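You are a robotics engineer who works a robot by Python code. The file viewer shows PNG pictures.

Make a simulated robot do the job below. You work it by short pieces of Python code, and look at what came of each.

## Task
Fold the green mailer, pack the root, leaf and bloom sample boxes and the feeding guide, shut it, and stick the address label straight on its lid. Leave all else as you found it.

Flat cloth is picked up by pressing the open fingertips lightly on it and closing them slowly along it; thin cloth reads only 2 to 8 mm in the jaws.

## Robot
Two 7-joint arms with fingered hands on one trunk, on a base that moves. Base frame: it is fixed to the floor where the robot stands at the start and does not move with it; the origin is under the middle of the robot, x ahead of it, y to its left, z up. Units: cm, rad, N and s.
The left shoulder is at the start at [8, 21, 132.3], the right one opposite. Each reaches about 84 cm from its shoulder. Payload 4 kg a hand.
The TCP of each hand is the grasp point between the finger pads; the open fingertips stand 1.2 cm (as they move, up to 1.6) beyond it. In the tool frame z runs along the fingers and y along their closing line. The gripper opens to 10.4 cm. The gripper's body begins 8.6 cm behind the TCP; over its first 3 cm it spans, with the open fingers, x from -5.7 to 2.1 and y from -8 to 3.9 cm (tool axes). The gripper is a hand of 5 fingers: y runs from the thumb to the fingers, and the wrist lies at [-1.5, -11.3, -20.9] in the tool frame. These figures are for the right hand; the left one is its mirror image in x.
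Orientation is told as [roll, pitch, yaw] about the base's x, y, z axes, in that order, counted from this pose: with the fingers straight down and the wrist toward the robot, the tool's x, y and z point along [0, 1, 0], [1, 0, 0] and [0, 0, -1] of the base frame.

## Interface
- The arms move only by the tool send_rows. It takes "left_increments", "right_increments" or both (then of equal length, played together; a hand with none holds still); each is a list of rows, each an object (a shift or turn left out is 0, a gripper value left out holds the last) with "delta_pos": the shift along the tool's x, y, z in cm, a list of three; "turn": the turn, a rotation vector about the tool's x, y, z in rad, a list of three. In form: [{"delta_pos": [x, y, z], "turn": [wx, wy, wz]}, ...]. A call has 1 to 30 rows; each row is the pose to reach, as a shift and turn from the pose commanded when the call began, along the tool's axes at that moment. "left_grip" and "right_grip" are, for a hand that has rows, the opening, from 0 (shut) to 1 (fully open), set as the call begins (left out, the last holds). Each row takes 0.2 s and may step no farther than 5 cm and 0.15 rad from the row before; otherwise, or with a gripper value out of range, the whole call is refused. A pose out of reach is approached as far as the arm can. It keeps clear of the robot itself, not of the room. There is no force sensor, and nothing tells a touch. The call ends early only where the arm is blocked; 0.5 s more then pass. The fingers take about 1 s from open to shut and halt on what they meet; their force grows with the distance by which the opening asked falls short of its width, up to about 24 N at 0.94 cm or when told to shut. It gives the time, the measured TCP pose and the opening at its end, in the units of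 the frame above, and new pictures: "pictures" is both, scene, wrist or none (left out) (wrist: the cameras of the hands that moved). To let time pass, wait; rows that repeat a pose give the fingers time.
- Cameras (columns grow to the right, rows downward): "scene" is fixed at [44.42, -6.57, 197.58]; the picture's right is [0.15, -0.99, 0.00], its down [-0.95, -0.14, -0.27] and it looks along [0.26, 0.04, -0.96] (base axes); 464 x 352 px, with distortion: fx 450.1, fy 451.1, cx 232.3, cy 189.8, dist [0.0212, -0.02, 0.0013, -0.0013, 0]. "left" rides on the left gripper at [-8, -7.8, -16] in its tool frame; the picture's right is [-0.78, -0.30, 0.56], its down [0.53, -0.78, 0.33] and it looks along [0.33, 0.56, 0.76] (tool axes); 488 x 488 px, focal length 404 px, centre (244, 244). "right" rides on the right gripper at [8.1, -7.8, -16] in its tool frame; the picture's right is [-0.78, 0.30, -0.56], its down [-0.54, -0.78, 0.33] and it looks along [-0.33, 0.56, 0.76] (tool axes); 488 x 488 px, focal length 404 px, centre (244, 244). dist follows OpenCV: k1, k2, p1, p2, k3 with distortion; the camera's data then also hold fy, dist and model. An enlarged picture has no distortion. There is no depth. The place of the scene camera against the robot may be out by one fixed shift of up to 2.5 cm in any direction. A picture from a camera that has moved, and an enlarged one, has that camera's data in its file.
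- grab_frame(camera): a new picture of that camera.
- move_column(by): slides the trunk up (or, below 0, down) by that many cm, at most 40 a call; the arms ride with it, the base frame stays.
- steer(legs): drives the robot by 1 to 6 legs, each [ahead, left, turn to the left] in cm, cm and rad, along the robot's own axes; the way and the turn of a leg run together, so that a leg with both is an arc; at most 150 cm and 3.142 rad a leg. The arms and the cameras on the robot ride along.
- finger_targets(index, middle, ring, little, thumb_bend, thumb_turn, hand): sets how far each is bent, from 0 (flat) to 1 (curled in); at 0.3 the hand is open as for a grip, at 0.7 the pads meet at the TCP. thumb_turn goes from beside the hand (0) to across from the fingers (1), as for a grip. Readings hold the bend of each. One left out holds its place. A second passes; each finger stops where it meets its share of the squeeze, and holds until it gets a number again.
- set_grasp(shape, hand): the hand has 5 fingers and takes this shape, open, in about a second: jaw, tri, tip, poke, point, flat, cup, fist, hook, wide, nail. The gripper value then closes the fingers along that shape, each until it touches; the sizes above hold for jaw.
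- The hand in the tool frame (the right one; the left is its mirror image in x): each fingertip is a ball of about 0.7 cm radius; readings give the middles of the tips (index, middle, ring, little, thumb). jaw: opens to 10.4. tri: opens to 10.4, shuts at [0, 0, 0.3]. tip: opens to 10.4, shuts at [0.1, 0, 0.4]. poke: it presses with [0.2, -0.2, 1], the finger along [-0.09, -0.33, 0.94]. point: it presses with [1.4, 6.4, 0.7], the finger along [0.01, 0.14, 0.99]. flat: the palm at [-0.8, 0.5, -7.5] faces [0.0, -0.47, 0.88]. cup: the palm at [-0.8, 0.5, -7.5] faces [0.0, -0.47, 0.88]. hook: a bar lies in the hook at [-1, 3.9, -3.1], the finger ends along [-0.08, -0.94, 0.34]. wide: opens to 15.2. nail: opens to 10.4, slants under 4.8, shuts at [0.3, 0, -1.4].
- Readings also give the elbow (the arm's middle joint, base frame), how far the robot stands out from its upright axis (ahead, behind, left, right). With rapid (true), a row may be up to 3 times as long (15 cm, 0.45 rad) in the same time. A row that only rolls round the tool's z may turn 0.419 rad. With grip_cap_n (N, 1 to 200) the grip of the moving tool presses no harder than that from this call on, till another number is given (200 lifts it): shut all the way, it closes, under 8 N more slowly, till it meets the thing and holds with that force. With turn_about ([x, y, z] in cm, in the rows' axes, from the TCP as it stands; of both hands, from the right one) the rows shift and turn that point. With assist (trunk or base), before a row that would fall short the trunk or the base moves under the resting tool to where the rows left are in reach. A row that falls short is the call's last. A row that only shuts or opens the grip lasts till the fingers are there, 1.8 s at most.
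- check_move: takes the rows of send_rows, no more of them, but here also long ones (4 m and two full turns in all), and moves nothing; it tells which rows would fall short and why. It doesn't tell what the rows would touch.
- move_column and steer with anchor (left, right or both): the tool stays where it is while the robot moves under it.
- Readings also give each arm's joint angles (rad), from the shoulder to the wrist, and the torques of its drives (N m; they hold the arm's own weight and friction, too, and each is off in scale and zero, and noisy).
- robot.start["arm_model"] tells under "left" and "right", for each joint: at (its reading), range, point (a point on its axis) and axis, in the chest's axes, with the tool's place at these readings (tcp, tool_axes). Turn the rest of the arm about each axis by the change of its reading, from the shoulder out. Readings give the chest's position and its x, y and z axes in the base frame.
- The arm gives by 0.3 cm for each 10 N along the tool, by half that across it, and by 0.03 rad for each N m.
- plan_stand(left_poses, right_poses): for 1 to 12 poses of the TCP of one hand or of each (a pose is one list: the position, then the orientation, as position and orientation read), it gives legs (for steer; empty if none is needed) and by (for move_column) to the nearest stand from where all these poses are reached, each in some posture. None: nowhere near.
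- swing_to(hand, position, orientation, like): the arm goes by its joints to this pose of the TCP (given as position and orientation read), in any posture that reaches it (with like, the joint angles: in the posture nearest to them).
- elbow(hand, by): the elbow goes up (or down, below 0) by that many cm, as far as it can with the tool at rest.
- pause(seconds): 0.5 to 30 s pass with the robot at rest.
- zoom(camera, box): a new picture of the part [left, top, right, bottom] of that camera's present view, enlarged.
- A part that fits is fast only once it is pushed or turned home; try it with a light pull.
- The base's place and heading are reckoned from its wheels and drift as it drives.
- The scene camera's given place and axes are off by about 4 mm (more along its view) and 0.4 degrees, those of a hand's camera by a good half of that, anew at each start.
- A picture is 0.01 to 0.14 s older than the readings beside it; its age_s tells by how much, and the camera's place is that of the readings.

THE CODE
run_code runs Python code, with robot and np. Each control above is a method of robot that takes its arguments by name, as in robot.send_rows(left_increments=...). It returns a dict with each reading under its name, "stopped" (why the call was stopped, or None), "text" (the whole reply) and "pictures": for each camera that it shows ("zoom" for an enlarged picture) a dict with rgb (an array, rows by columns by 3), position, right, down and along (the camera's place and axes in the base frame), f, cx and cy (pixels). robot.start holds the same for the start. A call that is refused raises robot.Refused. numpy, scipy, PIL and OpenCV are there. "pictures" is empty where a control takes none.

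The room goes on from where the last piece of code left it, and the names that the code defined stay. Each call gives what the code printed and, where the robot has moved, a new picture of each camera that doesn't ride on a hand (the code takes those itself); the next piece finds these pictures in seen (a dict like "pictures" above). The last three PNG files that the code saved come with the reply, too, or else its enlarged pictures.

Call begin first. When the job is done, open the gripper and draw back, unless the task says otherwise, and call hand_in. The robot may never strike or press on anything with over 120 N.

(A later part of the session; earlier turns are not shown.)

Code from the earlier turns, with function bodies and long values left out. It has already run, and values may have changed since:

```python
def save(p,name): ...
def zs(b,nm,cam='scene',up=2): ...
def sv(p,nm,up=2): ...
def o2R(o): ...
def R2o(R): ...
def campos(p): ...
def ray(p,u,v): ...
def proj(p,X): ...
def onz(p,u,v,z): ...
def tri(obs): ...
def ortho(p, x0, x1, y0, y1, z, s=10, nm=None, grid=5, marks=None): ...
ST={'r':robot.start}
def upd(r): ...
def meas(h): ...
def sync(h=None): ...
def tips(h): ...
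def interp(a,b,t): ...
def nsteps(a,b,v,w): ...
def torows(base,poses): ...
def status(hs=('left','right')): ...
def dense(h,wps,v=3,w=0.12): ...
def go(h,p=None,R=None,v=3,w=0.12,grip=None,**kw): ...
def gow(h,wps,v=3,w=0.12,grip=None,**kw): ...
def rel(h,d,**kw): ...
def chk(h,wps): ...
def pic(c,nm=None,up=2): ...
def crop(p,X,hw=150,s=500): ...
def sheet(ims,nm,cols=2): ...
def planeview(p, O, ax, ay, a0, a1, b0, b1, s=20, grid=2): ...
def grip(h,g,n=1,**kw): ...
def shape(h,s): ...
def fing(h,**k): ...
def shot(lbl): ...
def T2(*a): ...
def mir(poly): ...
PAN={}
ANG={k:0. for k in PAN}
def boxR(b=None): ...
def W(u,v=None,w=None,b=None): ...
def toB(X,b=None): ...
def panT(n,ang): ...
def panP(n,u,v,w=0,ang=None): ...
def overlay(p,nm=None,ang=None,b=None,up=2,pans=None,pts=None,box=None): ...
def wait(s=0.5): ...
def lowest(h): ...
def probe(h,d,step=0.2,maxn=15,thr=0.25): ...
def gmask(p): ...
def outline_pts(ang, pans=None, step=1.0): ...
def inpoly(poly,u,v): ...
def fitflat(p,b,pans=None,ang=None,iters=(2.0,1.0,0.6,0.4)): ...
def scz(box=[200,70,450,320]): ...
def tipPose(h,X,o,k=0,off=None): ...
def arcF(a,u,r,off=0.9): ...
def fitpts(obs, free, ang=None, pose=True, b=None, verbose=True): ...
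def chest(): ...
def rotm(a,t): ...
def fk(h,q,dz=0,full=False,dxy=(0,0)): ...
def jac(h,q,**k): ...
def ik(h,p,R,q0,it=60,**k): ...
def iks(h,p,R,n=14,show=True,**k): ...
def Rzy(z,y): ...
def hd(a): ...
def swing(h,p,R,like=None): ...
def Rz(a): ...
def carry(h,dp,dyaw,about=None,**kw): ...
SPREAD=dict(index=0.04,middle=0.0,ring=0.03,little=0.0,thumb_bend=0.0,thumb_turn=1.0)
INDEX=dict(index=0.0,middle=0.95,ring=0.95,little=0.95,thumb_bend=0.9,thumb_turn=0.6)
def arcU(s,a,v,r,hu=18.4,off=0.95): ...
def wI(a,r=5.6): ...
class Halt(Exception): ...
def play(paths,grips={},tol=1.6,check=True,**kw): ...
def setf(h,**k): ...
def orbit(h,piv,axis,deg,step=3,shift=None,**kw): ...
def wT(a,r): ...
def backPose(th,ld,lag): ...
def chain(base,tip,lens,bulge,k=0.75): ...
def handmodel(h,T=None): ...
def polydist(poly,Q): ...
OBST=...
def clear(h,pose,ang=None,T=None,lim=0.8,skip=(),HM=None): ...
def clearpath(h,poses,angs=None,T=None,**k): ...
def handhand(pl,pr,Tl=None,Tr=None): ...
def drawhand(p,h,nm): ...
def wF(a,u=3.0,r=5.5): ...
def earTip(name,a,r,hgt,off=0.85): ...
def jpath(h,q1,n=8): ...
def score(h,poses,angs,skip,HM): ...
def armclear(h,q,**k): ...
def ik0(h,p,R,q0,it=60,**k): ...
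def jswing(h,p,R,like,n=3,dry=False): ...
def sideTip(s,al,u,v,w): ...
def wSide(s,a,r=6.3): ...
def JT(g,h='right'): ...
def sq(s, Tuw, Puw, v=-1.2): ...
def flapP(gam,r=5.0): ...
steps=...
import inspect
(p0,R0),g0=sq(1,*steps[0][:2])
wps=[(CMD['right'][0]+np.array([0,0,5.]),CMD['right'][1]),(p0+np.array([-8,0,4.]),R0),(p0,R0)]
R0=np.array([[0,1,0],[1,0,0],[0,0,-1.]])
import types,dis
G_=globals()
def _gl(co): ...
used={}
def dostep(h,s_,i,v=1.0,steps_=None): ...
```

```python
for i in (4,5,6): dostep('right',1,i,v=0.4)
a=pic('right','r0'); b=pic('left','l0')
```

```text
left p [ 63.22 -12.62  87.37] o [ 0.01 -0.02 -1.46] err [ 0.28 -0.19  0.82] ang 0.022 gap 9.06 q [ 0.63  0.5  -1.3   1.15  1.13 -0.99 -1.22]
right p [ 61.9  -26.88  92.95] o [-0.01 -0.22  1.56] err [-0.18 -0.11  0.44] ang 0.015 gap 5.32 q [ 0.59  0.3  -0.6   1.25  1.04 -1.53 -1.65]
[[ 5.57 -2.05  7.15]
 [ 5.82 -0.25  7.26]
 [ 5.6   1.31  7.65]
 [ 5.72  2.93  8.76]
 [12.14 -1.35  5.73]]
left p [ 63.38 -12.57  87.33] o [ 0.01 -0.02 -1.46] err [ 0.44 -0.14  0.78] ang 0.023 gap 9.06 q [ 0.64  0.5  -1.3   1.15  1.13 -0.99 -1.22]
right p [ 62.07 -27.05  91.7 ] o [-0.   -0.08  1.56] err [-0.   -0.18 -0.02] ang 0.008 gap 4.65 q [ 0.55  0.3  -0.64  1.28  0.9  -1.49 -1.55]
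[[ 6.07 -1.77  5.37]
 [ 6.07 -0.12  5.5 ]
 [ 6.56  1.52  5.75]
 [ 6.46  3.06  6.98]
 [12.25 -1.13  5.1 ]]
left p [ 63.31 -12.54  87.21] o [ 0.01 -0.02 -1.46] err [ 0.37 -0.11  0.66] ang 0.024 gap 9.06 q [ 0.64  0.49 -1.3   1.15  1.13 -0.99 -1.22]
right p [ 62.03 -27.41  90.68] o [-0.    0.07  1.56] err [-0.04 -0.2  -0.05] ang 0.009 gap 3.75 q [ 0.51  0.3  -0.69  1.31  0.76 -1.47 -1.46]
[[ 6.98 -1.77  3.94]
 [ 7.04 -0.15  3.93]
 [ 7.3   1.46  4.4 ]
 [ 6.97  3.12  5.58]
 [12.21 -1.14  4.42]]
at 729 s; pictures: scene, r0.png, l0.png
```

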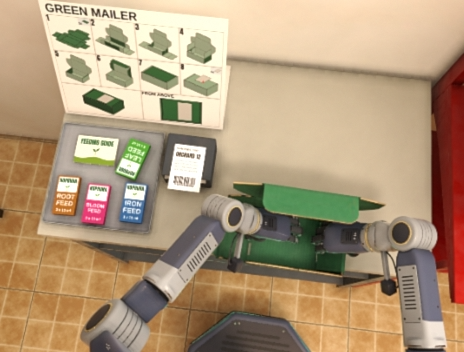

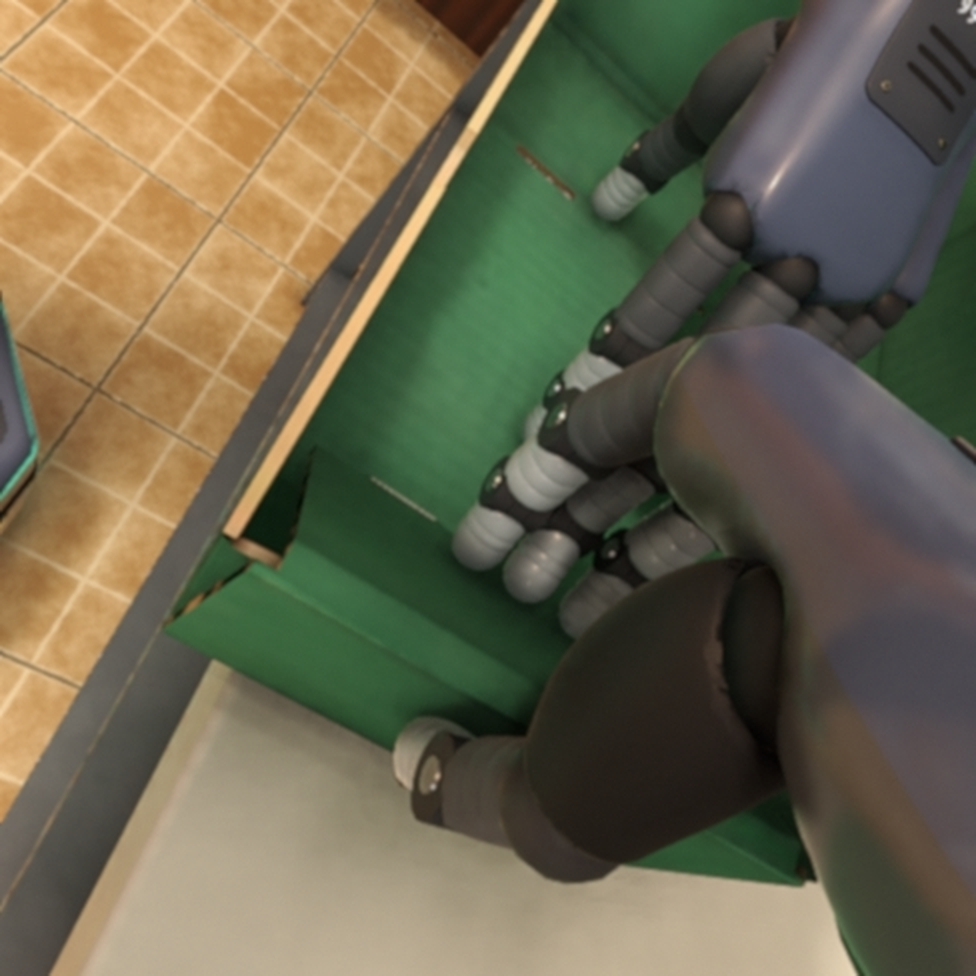

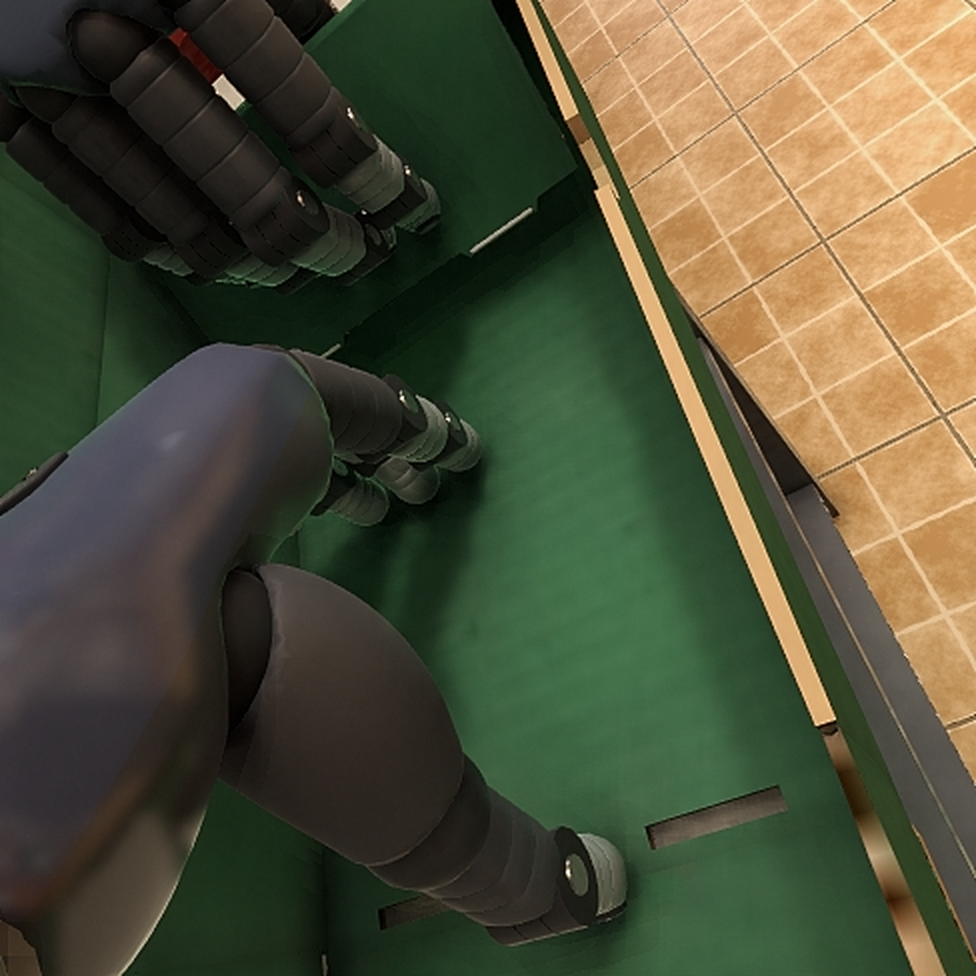

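```python
for i in (7,8): dostep('right',1,i,v=0.4)
a=pic('left','l0')
dostep('right',1,9,v=0.3)
a=pic('right','r0'); b=pic('left','l1')
```

```text
left p [ 63.28 -12.58  87.21] o [ 0.01 -0.02 -1.46] err [ 0.34 -0.15  0.66] ang 0.024 gap 8.97 q [ 0.64  0.5  -1.3   1.15  1.13 -0.99 -1.22]
right p [ 62.01 -28.11  90.  ] o [-0.01  0.13  1.56] err [-0.06 -0.37  0.19] ang 0.006 gap 2.83 q [ 0.5   0.3  -0.7   1.3   0.7  -1.46 -1.43]
[[ 8.57 -1.73  3.34]
 [ 8.35 -0.14  3.43]
 [ 8.22  1.41  3.59]
 [ 8.03  2.87  4.84]
 [12.   -1.22  3.89]]
left p [ 63.3  -12.52  87.26] o [ 0.01 -0.03 -1.46] err [ 0.36 -0.09  0.71] ang 0.028 gap 8.98 q [ 0.64  0.49 -1.3   1.15  1.14 -0.99 -1.22]
right p [ 61.91 -28.38  89.62] o [-0.01  0.12  1.56] err [-0.15 -0.13  0.43] ang 0.006 gap 2.35 q [ 0.51  0.3  -0.7   1.29  0.71 -1.45 -1.46]
[[ 8.94 -1.96  2.95]
 [ 8.81 -0.28  3.02]
 [ 8.85  1.46  3.29]
 [ 8.52  2.93  4.48]
 [12.11 -1.3   3.46]]
left p [ 63.25 -12.57  87.25] o [ 0.01 -0.02 -1.46] err [ 0.31 -0.14  0.7 ] ang 0.023 gap 8.98 q [ 0.63  0.5  -1.3   1.15  1.13 -0.99 -1.22]
right p [ 62.03 -28.48  89.44] o [-0.01  0.12  1.56] err [-0.02  0.27  0.59] ang 0.014 gap 2.24 q [ 0.52  0.3  -0.69  1.28  0.72 -1.45 -1.48]
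[[ 9.12 -1.87  2.82]
 [ 9.03 -0.13  2.97]
 [ 9.09  1.48  3.14]
 [ 8.79  3.06  4.3 ]
 [12.16 -1.22  3.21]]
at 737 s; pictures: scene, l0.png, r0.png, l1.png
```

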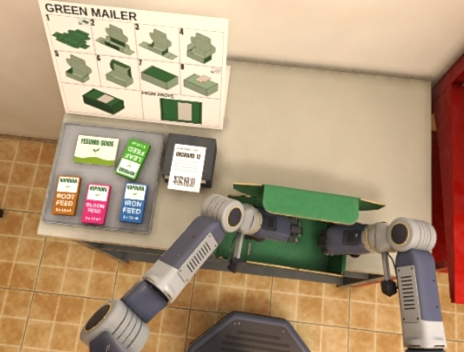

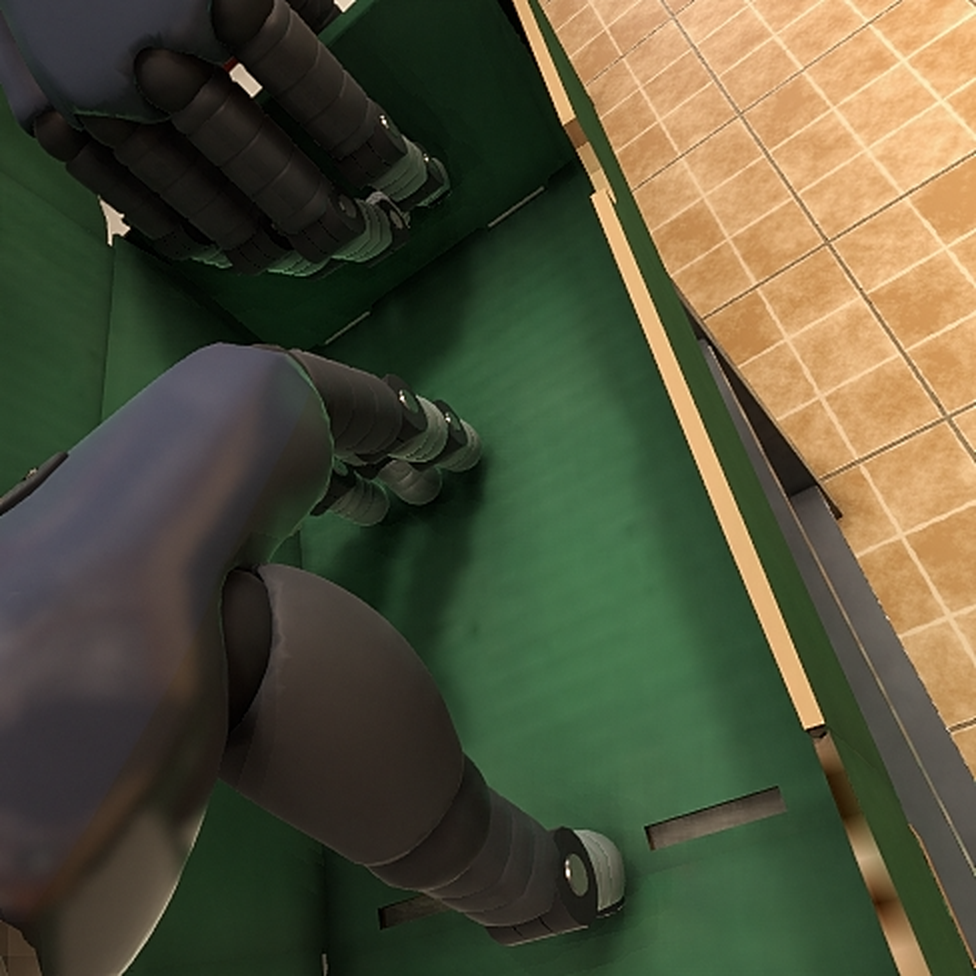

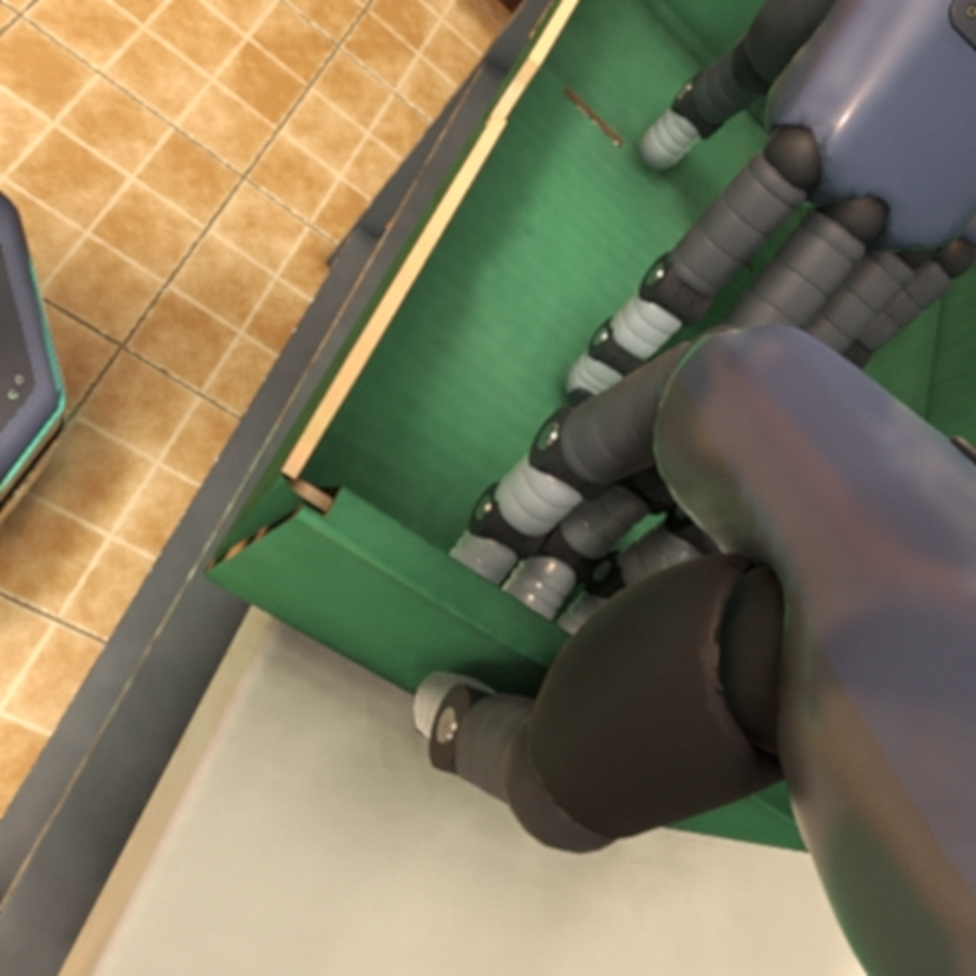

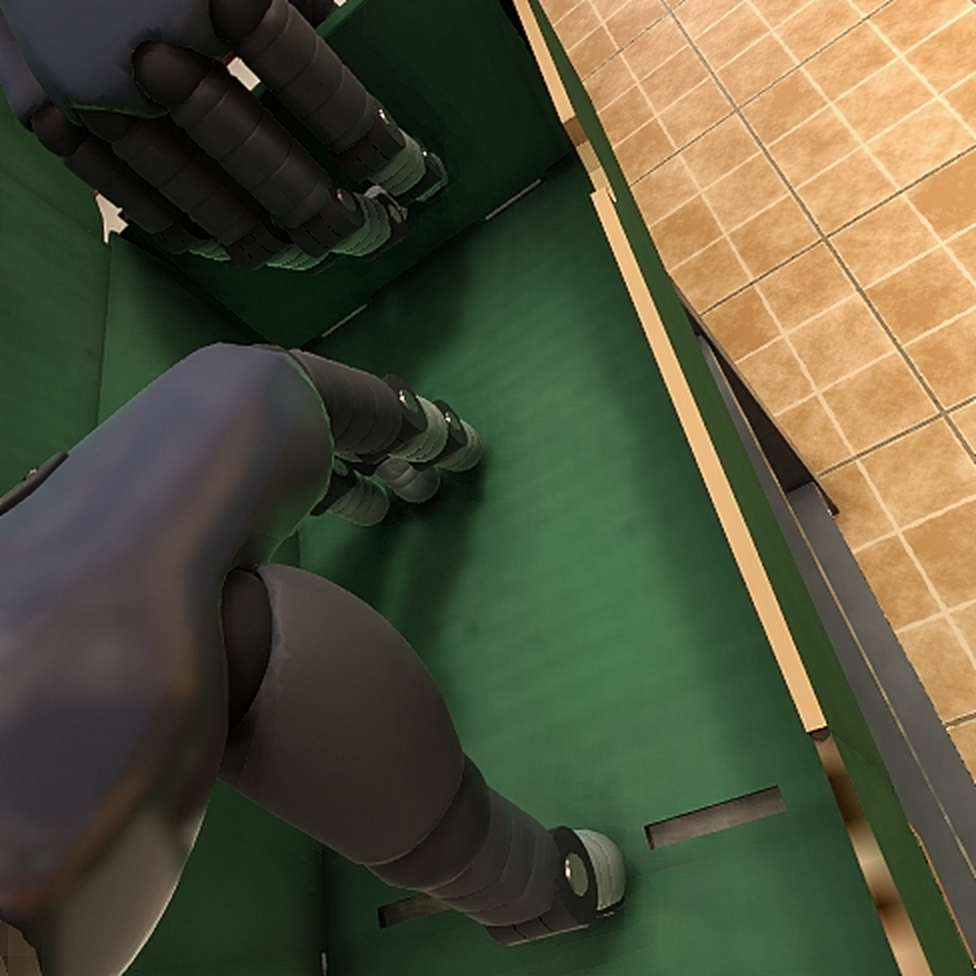

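```python
for px in [(487,218),(540,182),(323,337),(367,307),(470,192),(540,143),(315,305),(370,265)]:
    print(px,np.round(toB(onz(b,px[0]/2,px[1]/2,86.2)),2), np.round(toB(onz(b,px[0]/2,px[1]/2,86.5)),2))
z=robot.zoom(camera='left',box=[140,50,320,230])['pictures']['zoom']
from PIL import Image
im=z['rgb'].astype(float)/255
Image.fromarray((np.clip(im**0.5,0,1)*255).astype('uint8')).resize((976,976)).save('z.png')
print(ST['r']['text'][:1500])
```

```text
(487, 218) [ 9.03 -2.32  0.05] [ 8.65 -2.45  0.35]
(540, 182) [ 8.95 -4.43  0.05] [ 8.57 -4.52  0.35]
(323, 337) [8.96 5.26 0.05] [8.58 5.   0.35]
(367, 307) [8.89 3.07 0.05] [8.51 2.85 0.35]
(470, 192) [10.7  -1.98  0.05] [10.29 -2.11  0.35]
(540, 143) [10.58 -4.86  0.05] [10.17 -4.94  0.35]
(315, 305) [10.79  5.49  0.05] [10.38  5.22  0.35]
(370, 265) [10.75  2.66  0.05] [10.34  2.44  0.35]
clock: 735.8
left_position: [63.25, -12.57, 87.25]
left_orientation: [0.007, -0.022, -1.461]
left_finger_gap: 8.98
left_shape: jaw
left_bend: [0.3, 0.3, 0.3, 0.29, 0.38, 0.97]
left_fingertips: [[-0.59, 5.92, 0.32], [1.24, 5.98, 0.4], [2.76, 6.0, -0.02], [4.31, 5.76, -2.04], [0.08, -5.54, 0.11]]
left_joint angles: [0.632, 0.496, -1.304, 1.148, 1.131, -0.991, -1.215]
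left_joint torques: [-0.89, 5.24, -0.16, -0.08, -0.83, -0.38, 0.02]
left_elbow: [37.98, 14.79, 113.4]
right_position: [62.03, -28.48, 89.44]
right_orientation: [-0.009, 0.117, 1.563]
right_finger_gap: 2.24
right_shape: jaw
right_bend: [0.65, 0.64, 0.65, 0.65, 0.62, 1.0]
right_fingertips: [[0.64, 1.48, 0.29], [-1.1, 1.55, 0.15], [-2.71, 1.47, 0.0], [-4.3, 1.62, -1.17], [0.0, -1.58, 0.27]]
right_joint angles: [0.517, 0.304, -0.693, 1.281, 0.719, -1.449, -1.478]
right_joint torques: [1.71, 5.27, 1.21, 0.87, -1.43, 0.33, -0.12]
right_elbow: [33.42, -42.11, 111.09]
right joints allow a turn about the tool's z of: [4.014, -2.094]
trunk travel left (down, up): [-77.8, 6.2]
robot x, y, heading: [19.81, -15.81, -0.012]
stands out: [49.7, 27.0, 38.4, 31.4]
chest position: [19.85, -15.77, 140.19]
chest axes: [[1.0, -0.0069, 0.0007], [0.0069, 1.0, -0.0008], [-0.0007, 0.0008, 1.0]]
at 739 s; pictures: z.png
```

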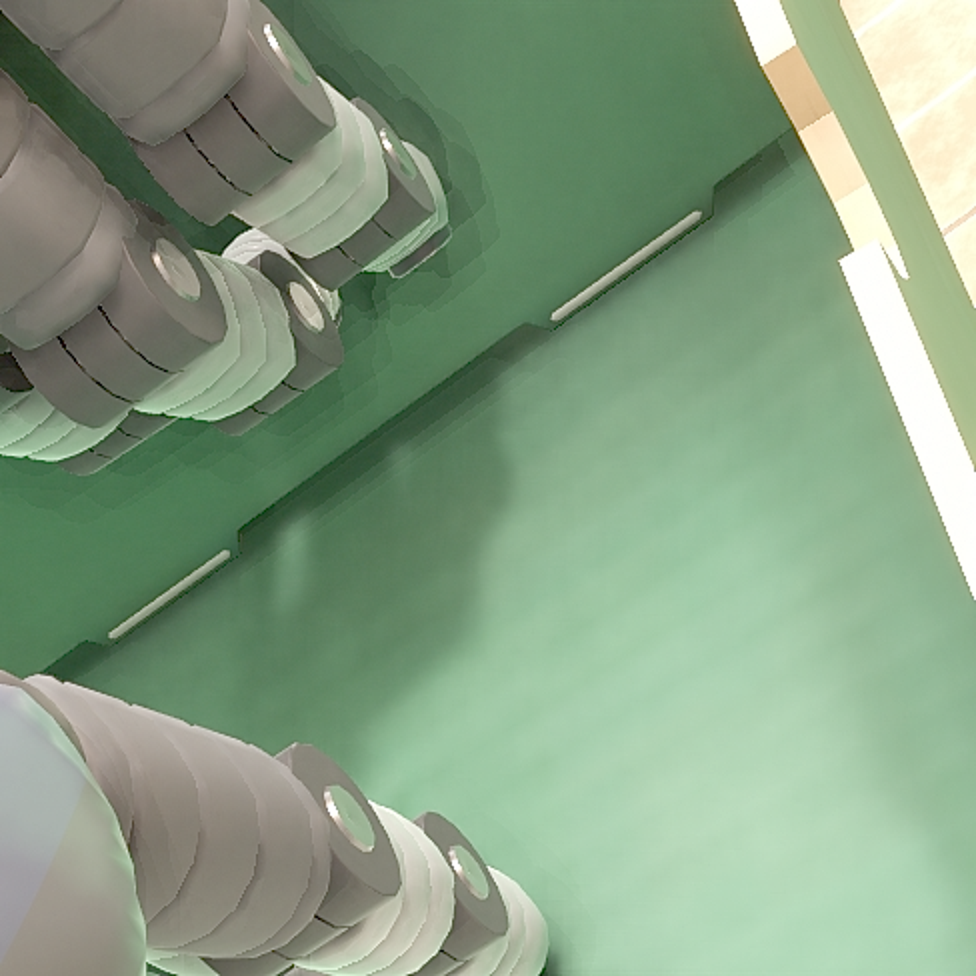

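```python
rel('right',[0,0.1,0.75])
status()
grip('right',0.0,grip_cap_n=24)
status(); print(np.round([toB(t) for t in tips('right')],2))
def lz(name,box=[140,50,320,230],cam='left',g=0.5):
    z_=robot.zoom(camera=cam,box=box)['pictures']['zoom']
    im_=z_['rgb'].astype(float)/255
    Image.fromarray((np.clip(im_**g,0,1)*255).astype('uint8')).resize((976,int(976*im_.shape[0]/im_.shape[1]))).save(name+'.png'); return z_
lz('z'); b=pic('left','l1')
```

```text
left p [ 63.44 -12.52  87.17] o [ 0.01 -0.02 -1.46] err [ 0.5  -0.09  0.62] ang 0.023 gap 8.99 q [ 0.64  0.49 -1.31  1.15  1.13 -0.99 -1.22]
right p [ 61.96 -28.85  89.55] o [-0.    0.12  1.56] err [-0.09 -0.2  -0.05] ang 0.004 gap 1.78 q [ 0.52  0.3  -0.69  1.29  0.71 -1.46 -1.47]
left p [ 63.42 -12.56  87.16] o [ 0.01 -0.02 -1.46] err [ 0.48 -0.13  0.61] ang 0.023 gap 8.98 q [ 0.64  0.49 -1.31  1.15  1.13 -0.99 -1.22]
right p [ 61.97 -28.97  89.52] o [-0.    0.12  1.56] err [-0.08 -0.32 -0.08] ang 0.004 gap 1.34 q [ 0.52  0.3  -0.69  1.29  0.71 -1.46 -1.47]
[[10.17 -1.76  3.17]
 [10.21 -0.23  3.12]
 [10.    1.38  3.38]
 [ 9.73  3.    4.37]
 [12.06 -1.27  3.32]]
at 744 s; pictures: scene, z.png, l1.png
```

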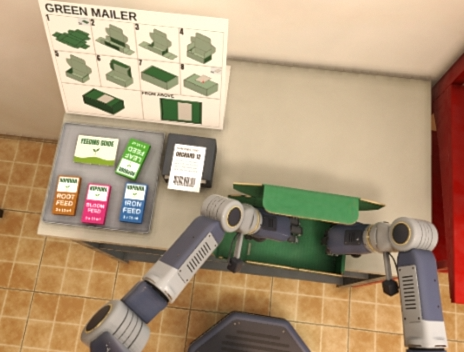

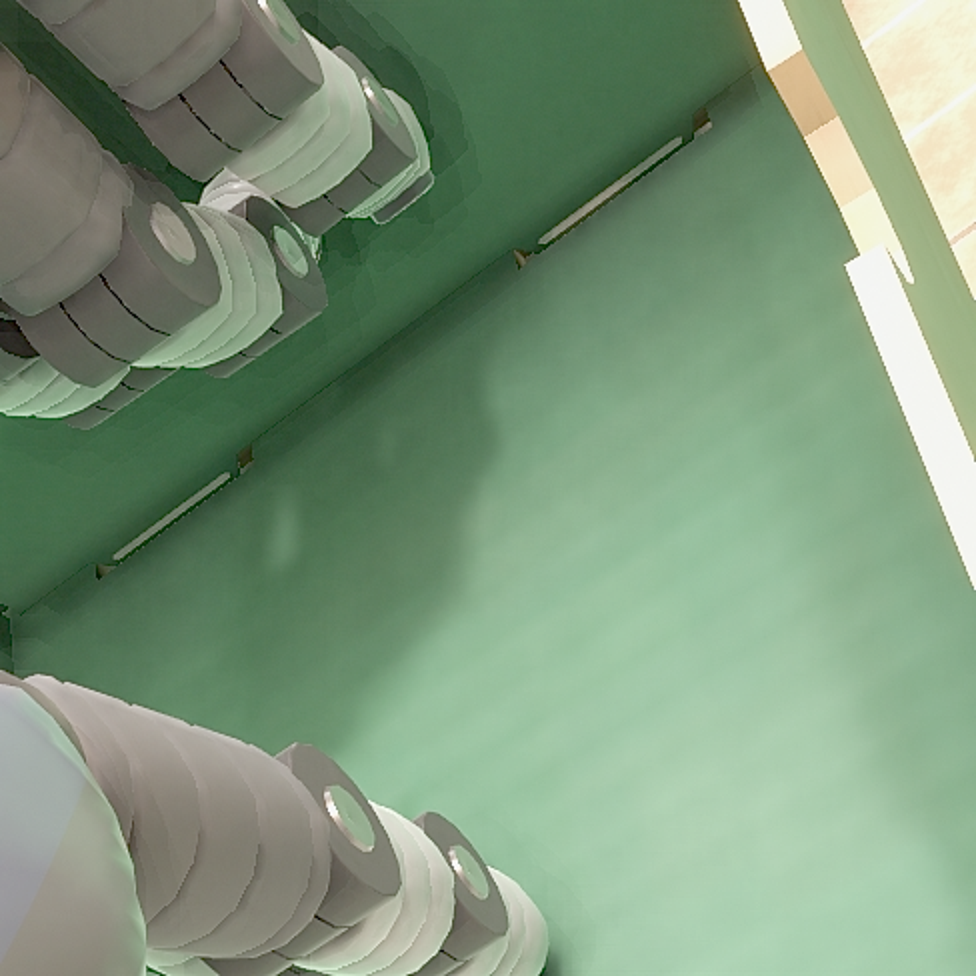

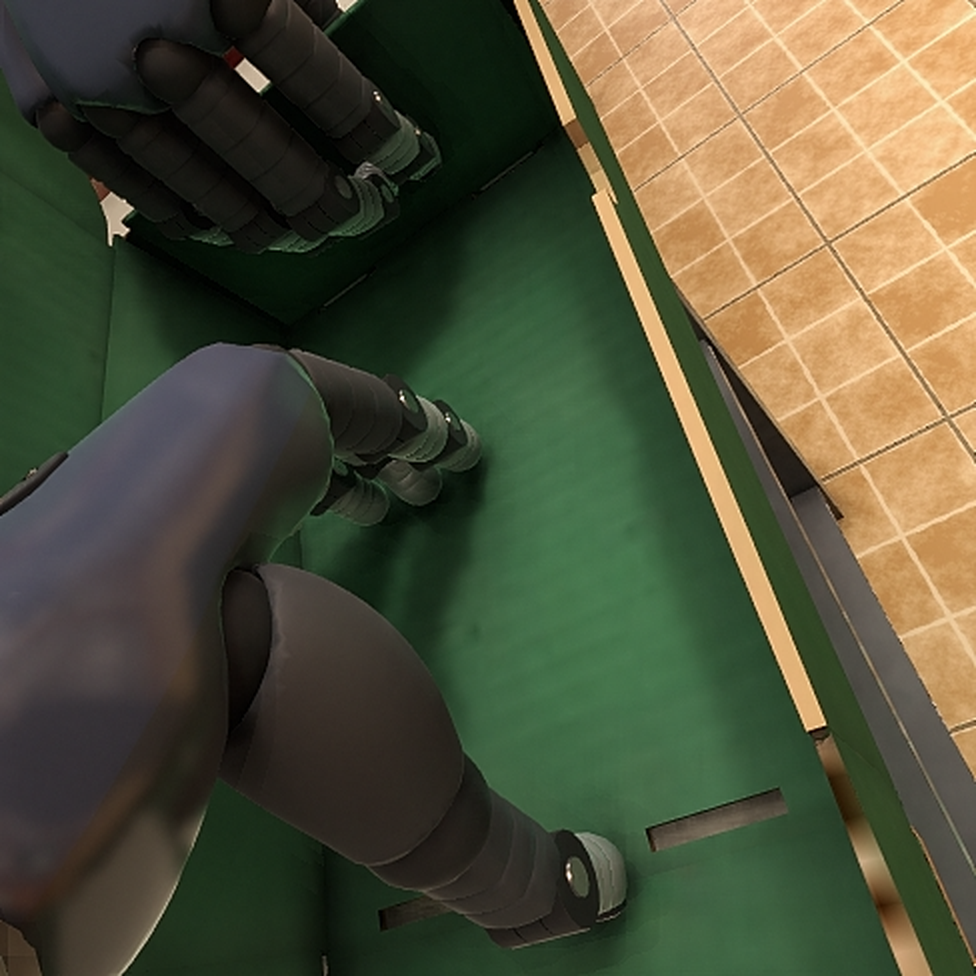

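```python
rel('right',[0,0,-0.6]); status()
lz('z0')
rel('right',[0,0,0.6])
grip('right',0.45)
wait(1.0)
status(); print(np.round([toB(t) for t in tips('right')],2))
lz('z'); a=pic('right','r0')
```

```text
left p [ 63.25 -12.51  87.23] o [ 0.01 -0.02 -1.45] err [ 0.31 -0.08  0.68] ang 0.024 gap 8.93 q [ 0.64  0.49 -1.3   1.15  1.13 -0.99 -1.22]
right p [ 61.9  -28.97  89.47] o [-0.01  0.13  1.56] err [-0.15 -0.32  0.47] ang 0.006 gap 0.99 q [ 0.52  0.31 -0.69  1.28  0.71 -1.45 -1.47]
left p [ 63.32 -12.64  87.24] o [ 0.01 -0.02 -1.46] err [ 0.38 -0.21  0.69] ang 0.023 gap 8.94 q [ 0.64  0.49 -1.31  1.15  1.13 -0.99 -1.22]
right p [ 61.79 -28.79  89.58] o [-0.    0.12  1.56] err [-0.26 -0.14 -0.02] ang 0.004 gap 4.71 q [ 0.52  0.3  -0.69  1.29  0.71 -1.46 -1.47]
[[ 7.92 -2.05  2.64]
 [ 7.94 -0.34  2.67]
 [ 7.84  1.25  3.  ]
 [ 7.6   2.81  4.21]
 [13.94 -1.39  3.52]]
at 752 s; pictures: scene, z0.png, z.png, r0.png
```

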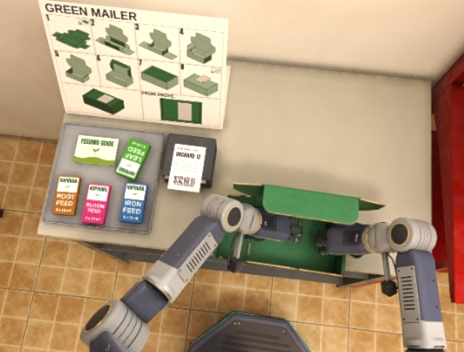

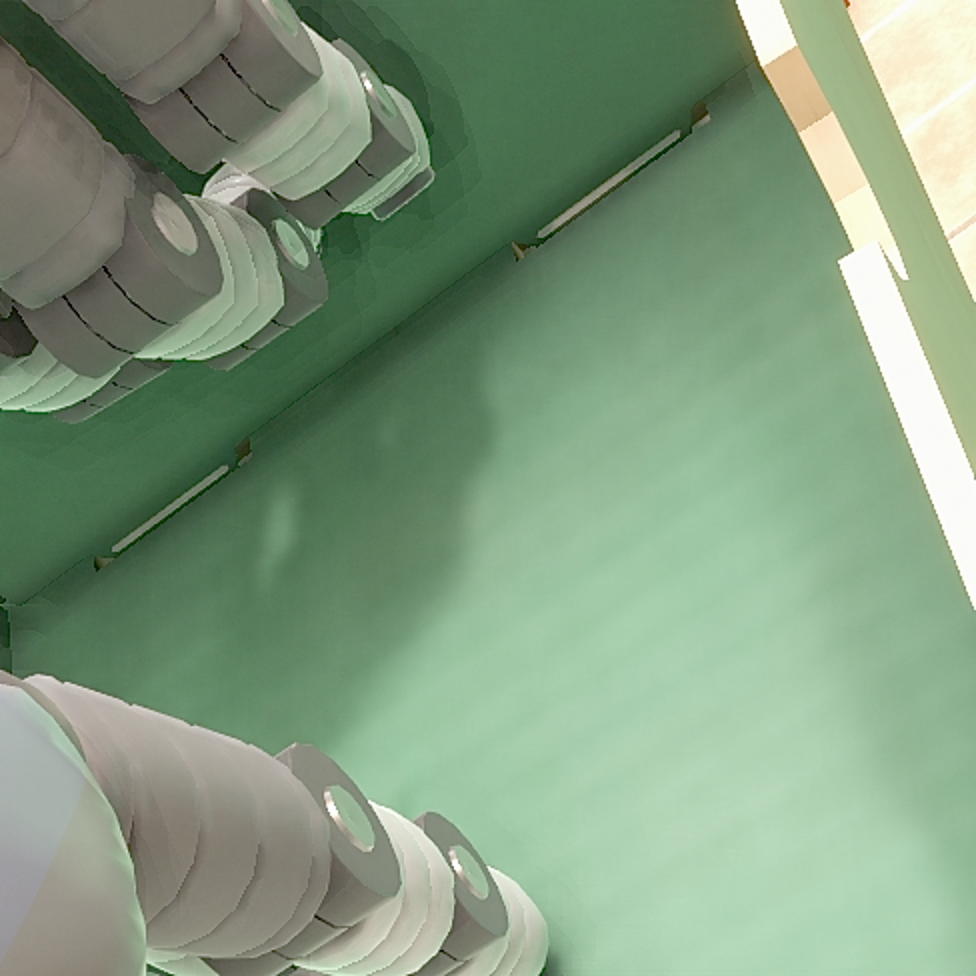

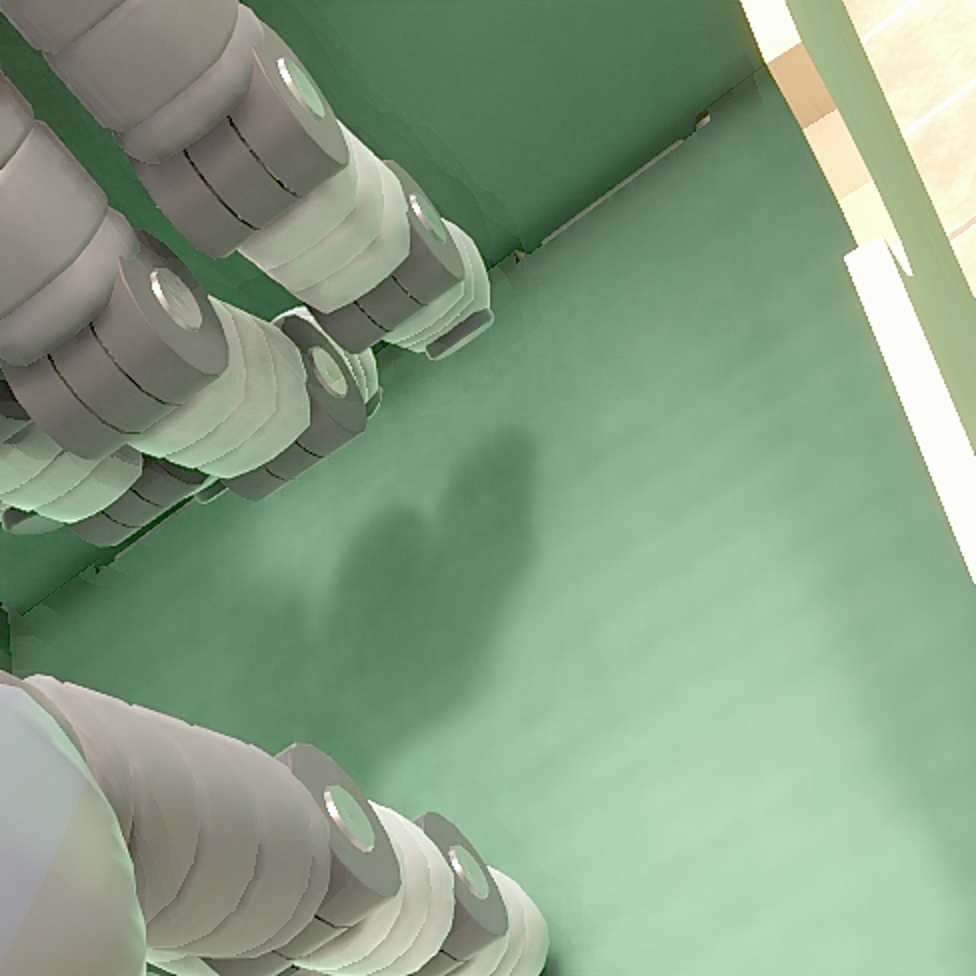

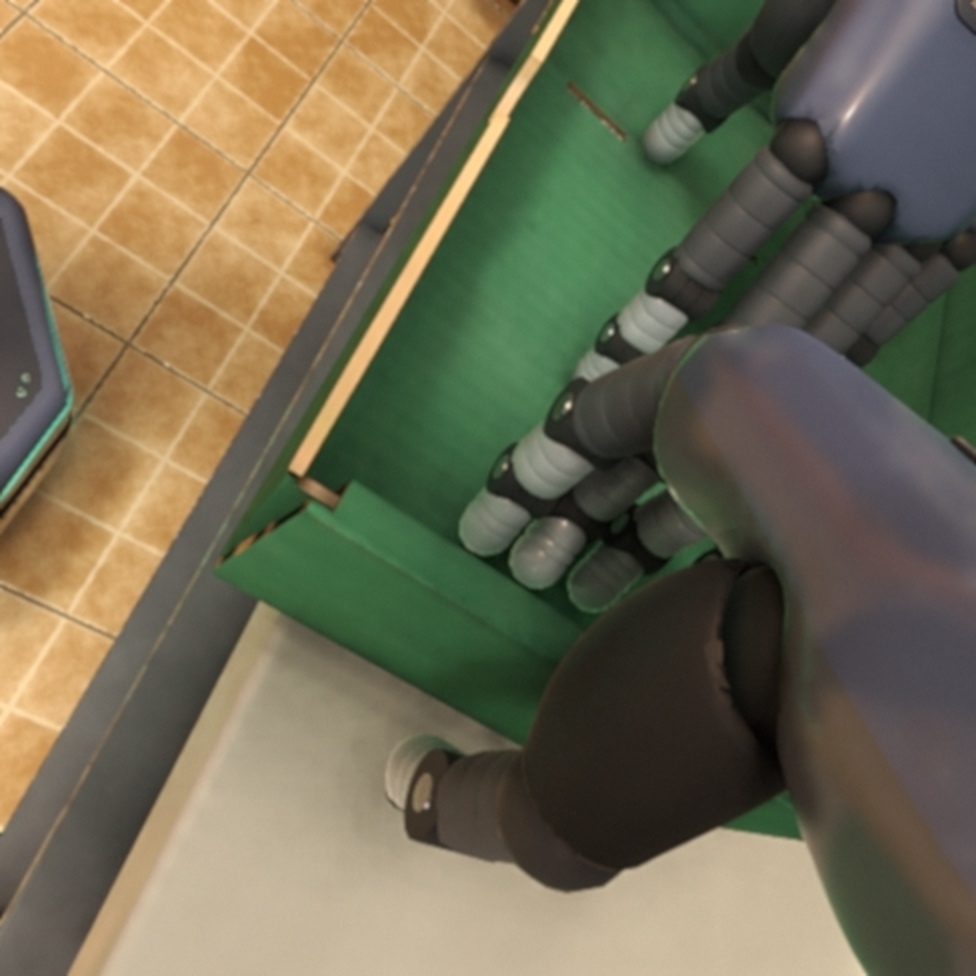

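```python
ANG.update(front=90,back=90,earBR=90,earFR=90,sideR=90,spineR=90,innerR=90)
import linecache
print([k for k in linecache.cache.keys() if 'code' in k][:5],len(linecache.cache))
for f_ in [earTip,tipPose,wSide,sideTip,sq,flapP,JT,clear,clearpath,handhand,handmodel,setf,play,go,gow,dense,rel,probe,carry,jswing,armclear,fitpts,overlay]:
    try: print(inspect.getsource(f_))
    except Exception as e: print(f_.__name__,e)
print(OBST,INDEX,SPREAD)
```

```text
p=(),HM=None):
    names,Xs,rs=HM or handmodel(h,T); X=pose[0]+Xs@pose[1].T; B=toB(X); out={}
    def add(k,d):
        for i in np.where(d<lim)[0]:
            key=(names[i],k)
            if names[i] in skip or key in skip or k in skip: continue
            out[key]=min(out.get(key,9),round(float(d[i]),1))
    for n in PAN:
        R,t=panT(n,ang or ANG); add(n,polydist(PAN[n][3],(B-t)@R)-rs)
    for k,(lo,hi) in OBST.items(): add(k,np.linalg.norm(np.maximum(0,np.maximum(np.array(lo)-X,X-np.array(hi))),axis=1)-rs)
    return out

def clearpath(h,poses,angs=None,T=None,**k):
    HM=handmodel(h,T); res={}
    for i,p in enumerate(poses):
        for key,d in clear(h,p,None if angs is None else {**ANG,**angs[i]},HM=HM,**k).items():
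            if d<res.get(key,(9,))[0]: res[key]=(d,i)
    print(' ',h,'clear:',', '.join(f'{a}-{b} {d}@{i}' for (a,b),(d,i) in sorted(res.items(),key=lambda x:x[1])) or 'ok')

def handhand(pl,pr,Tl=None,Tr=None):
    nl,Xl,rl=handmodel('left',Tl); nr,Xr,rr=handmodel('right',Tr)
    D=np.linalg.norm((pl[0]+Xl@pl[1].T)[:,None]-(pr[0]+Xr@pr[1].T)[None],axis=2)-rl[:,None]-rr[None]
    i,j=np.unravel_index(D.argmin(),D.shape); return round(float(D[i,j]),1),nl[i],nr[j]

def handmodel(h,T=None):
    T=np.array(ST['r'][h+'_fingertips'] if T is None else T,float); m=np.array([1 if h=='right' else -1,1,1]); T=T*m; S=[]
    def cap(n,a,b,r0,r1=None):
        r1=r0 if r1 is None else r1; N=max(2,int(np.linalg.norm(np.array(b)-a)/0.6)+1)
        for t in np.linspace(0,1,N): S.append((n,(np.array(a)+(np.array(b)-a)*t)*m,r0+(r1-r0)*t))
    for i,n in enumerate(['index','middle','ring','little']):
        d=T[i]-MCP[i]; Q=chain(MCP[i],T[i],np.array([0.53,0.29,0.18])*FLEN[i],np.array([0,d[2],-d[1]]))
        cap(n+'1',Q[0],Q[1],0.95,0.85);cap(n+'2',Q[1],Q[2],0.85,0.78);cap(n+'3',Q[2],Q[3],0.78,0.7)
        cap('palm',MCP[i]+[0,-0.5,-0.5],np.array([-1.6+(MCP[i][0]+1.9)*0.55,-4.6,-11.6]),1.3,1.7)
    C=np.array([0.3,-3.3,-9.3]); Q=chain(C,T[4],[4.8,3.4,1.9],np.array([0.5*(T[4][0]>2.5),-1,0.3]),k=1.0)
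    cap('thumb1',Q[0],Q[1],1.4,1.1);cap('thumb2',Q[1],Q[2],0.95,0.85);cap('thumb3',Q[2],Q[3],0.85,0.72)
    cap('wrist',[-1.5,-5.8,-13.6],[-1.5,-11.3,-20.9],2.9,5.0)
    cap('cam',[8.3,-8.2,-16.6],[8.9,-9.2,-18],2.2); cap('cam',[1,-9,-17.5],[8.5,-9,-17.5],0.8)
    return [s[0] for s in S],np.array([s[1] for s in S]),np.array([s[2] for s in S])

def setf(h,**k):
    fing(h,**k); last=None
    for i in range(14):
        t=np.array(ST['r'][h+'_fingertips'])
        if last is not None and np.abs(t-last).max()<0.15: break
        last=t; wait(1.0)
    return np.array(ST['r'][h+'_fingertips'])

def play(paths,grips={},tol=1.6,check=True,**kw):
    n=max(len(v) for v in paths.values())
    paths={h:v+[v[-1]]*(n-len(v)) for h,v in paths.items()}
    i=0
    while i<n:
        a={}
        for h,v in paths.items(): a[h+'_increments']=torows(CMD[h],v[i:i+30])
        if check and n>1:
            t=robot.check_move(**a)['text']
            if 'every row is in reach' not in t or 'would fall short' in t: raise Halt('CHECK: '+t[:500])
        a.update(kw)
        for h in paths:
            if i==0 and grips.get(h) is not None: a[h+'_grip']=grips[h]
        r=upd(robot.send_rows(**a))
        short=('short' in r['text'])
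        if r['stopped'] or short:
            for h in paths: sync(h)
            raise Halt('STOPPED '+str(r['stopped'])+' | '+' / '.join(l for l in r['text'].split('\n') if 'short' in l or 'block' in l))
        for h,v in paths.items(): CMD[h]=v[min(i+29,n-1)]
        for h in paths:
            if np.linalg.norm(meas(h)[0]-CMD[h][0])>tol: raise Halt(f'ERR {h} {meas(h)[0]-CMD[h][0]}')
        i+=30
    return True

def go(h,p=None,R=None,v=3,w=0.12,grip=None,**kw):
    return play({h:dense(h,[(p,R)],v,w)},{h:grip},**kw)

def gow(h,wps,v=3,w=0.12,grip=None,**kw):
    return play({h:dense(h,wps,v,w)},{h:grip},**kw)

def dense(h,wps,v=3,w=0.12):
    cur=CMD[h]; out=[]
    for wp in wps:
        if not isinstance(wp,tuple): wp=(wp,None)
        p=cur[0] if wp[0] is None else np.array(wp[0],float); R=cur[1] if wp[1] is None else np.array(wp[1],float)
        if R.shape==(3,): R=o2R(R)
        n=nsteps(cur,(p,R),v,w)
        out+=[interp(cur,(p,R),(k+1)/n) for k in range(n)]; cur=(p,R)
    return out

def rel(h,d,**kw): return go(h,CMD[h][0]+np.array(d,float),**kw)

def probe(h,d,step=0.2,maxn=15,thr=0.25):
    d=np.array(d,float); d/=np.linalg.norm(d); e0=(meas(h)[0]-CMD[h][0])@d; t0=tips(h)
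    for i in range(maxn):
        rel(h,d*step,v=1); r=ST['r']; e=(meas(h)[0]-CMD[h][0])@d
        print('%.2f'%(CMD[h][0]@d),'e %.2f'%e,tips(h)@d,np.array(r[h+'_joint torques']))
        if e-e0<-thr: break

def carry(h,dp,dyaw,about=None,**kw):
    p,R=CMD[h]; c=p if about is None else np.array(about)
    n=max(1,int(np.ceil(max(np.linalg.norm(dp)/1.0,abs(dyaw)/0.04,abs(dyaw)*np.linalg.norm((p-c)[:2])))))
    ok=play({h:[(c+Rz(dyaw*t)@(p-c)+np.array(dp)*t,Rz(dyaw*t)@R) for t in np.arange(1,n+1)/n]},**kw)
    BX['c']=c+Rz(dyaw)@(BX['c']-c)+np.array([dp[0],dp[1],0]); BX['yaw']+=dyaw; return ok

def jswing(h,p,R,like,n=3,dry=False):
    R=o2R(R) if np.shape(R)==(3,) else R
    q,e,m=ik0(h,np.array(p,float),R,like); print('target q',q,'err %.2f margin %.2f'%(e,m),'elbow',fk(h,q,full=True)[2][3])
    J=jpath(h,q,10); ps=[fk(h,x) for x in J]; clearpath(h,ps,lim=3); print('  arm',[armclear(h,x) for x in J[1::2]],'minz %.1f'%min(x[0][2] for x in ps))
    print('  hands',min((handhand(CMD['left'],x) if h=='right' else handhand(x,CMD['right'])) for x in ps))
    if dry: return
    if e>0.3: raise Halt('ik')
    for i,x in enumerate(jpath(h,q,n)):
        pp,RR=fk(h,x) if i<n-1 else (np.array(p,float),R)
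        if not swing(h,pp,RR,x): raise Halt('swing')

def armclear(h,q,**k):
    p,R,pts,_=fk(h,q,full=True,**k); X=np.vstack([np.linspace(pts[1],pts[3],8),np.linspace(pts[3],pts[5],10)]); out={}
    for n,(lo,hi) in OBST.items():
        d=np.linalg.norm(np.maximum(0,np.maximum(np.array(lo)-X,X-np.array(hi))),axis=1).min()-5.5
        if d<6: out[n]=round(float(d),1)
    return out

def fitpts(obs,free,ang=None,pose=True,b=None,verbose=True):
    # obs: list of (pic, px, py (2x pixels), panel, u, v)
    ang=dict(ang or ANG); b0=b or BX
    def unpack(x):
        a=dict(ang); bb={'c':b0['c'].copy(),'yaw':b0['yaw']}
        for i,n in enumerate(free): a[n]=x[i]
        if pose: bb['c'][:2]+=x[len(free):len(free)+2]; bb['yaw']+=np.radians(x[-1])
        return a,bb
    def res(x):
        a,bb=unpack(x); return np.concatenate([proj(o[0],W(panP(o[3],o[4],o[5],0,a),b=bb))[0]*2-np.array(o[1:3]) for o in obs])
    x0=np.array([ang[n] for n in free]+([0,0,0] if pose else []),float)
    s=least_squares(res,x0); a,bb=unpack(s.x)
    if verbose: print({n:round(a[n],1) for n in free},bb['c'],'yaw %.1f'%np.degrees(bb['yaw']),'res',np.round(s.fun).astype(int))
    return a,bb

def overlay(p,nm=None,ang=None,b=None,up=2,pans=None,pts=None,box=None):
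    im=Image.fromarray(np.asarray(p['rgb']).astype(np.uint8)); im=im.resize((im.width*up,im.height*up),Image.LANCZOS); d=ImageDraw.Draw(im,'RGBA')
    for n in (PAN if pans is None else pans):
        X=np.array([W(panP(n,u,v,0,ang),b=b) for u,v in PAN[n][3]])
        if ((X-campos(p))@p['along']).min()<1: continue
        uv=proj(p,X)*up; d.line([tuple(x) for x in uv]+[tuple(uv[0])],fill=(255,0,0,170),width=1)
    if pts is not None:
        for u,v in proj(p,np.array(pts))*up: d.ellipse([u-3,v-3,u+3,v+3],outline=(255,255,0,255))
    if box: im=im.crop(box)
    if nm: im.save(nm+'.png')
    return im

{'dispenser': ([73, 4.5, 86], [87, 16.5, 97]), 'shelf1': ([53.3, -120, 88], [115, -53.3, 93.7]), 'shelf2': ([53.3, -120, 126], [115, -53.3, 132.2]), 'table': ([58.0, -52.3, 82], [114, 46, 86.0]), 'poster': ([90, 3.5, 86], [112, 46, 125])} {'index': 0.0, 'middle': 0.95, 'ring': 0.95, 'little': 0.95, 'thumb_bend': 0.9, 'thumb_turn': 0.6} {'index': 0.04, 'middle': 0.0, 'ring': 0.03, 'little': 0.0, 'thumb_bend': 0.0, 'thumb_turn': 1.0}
at 752 s; pictures: none, as the robot has not moved
```

```python
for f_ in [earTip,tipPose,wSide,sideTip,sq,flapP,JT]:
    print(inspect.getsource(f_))
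ks=sorted([k for k in linecache.cache.keys() if k.startswith('code')],key=lambda k:int(k[4:]))
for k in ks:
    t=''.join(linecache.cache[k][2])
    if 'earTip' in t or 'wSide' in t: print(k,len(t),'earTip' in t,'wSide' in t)
print({k:np.round(np.array(v[3]),2).tolist() for k,v in PAN.items() if k in('earFL','earBL','dustL','sideL','tuck','lid','innerL')})
```

```text
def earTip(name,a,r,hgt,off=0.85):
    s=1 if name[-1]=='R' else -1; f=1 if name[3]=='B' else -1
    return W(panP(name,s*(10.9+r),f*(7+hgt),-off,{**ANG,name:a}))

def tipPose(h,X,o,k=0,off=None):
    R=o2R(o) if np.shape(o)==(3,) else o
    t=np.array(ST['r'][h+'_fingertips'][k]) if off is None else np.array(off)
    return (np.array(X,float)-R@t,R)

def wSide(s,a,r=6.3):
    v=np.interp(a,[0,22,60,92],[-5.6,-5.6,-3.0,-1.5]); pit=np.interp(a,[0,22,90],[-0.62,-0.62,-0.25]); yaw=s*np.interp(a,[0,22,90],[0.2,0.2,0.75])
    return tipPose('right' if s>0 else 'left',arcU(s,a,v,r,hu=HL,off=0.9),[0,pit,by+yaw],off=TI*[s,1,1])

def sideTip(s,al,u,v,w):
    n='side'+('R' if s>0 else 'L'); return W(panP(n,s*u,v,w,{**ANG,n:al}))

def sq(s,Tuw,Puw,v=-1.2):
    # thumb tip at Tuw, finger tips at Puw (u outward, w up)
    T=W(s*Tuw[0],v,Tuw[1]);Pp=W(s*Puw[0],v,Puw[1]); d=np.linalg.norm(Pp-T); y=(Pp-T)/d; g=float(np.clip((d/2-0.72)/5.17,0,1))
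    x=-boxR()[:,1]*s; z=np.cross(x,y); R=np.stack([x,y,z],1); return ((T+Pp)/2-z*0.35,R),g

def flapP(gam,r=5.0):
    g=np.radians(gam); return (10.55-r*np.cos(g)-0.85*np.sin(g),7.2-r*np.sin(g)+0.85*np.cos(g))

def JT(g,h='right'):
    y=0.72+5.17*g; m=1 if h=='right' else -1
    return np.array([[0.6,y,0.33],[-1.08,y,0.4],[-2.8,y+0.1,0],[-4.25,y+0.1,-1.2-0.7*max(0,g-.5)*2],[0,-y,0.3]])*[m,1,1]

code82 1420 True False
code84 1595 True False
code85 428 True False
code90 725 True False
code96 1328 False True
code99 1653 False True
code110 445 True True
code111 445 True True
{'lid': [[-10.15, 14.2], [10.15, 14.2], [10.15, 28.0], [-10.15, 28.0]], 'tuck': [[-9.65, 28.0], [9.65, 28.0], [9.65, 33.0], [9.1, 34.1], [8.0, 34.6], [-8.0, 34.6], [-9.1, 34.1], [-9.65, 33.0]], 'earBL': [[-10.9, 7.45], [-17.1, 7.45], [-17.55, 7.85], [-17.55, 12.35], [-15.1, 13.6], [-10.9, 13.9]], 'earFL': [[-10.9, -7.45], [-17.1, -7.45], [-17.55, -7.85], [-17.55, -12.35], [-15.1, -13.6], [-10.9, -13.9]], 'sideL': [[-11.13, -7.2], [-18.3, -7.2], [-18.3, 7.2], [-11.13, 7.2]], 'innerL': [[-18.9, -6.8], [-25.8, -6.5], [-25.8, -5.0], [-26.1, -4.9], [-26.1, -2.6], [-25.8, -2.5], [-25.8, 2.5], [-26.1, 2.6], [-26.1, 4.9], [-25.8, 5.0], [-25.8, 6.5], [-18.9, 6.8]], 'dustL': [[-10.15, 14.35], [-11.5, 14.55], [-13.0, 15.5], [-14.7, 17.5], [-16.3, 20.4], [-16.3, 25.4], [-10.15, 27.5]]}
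at 752 s; pictures: none, as the robot has not moved
```

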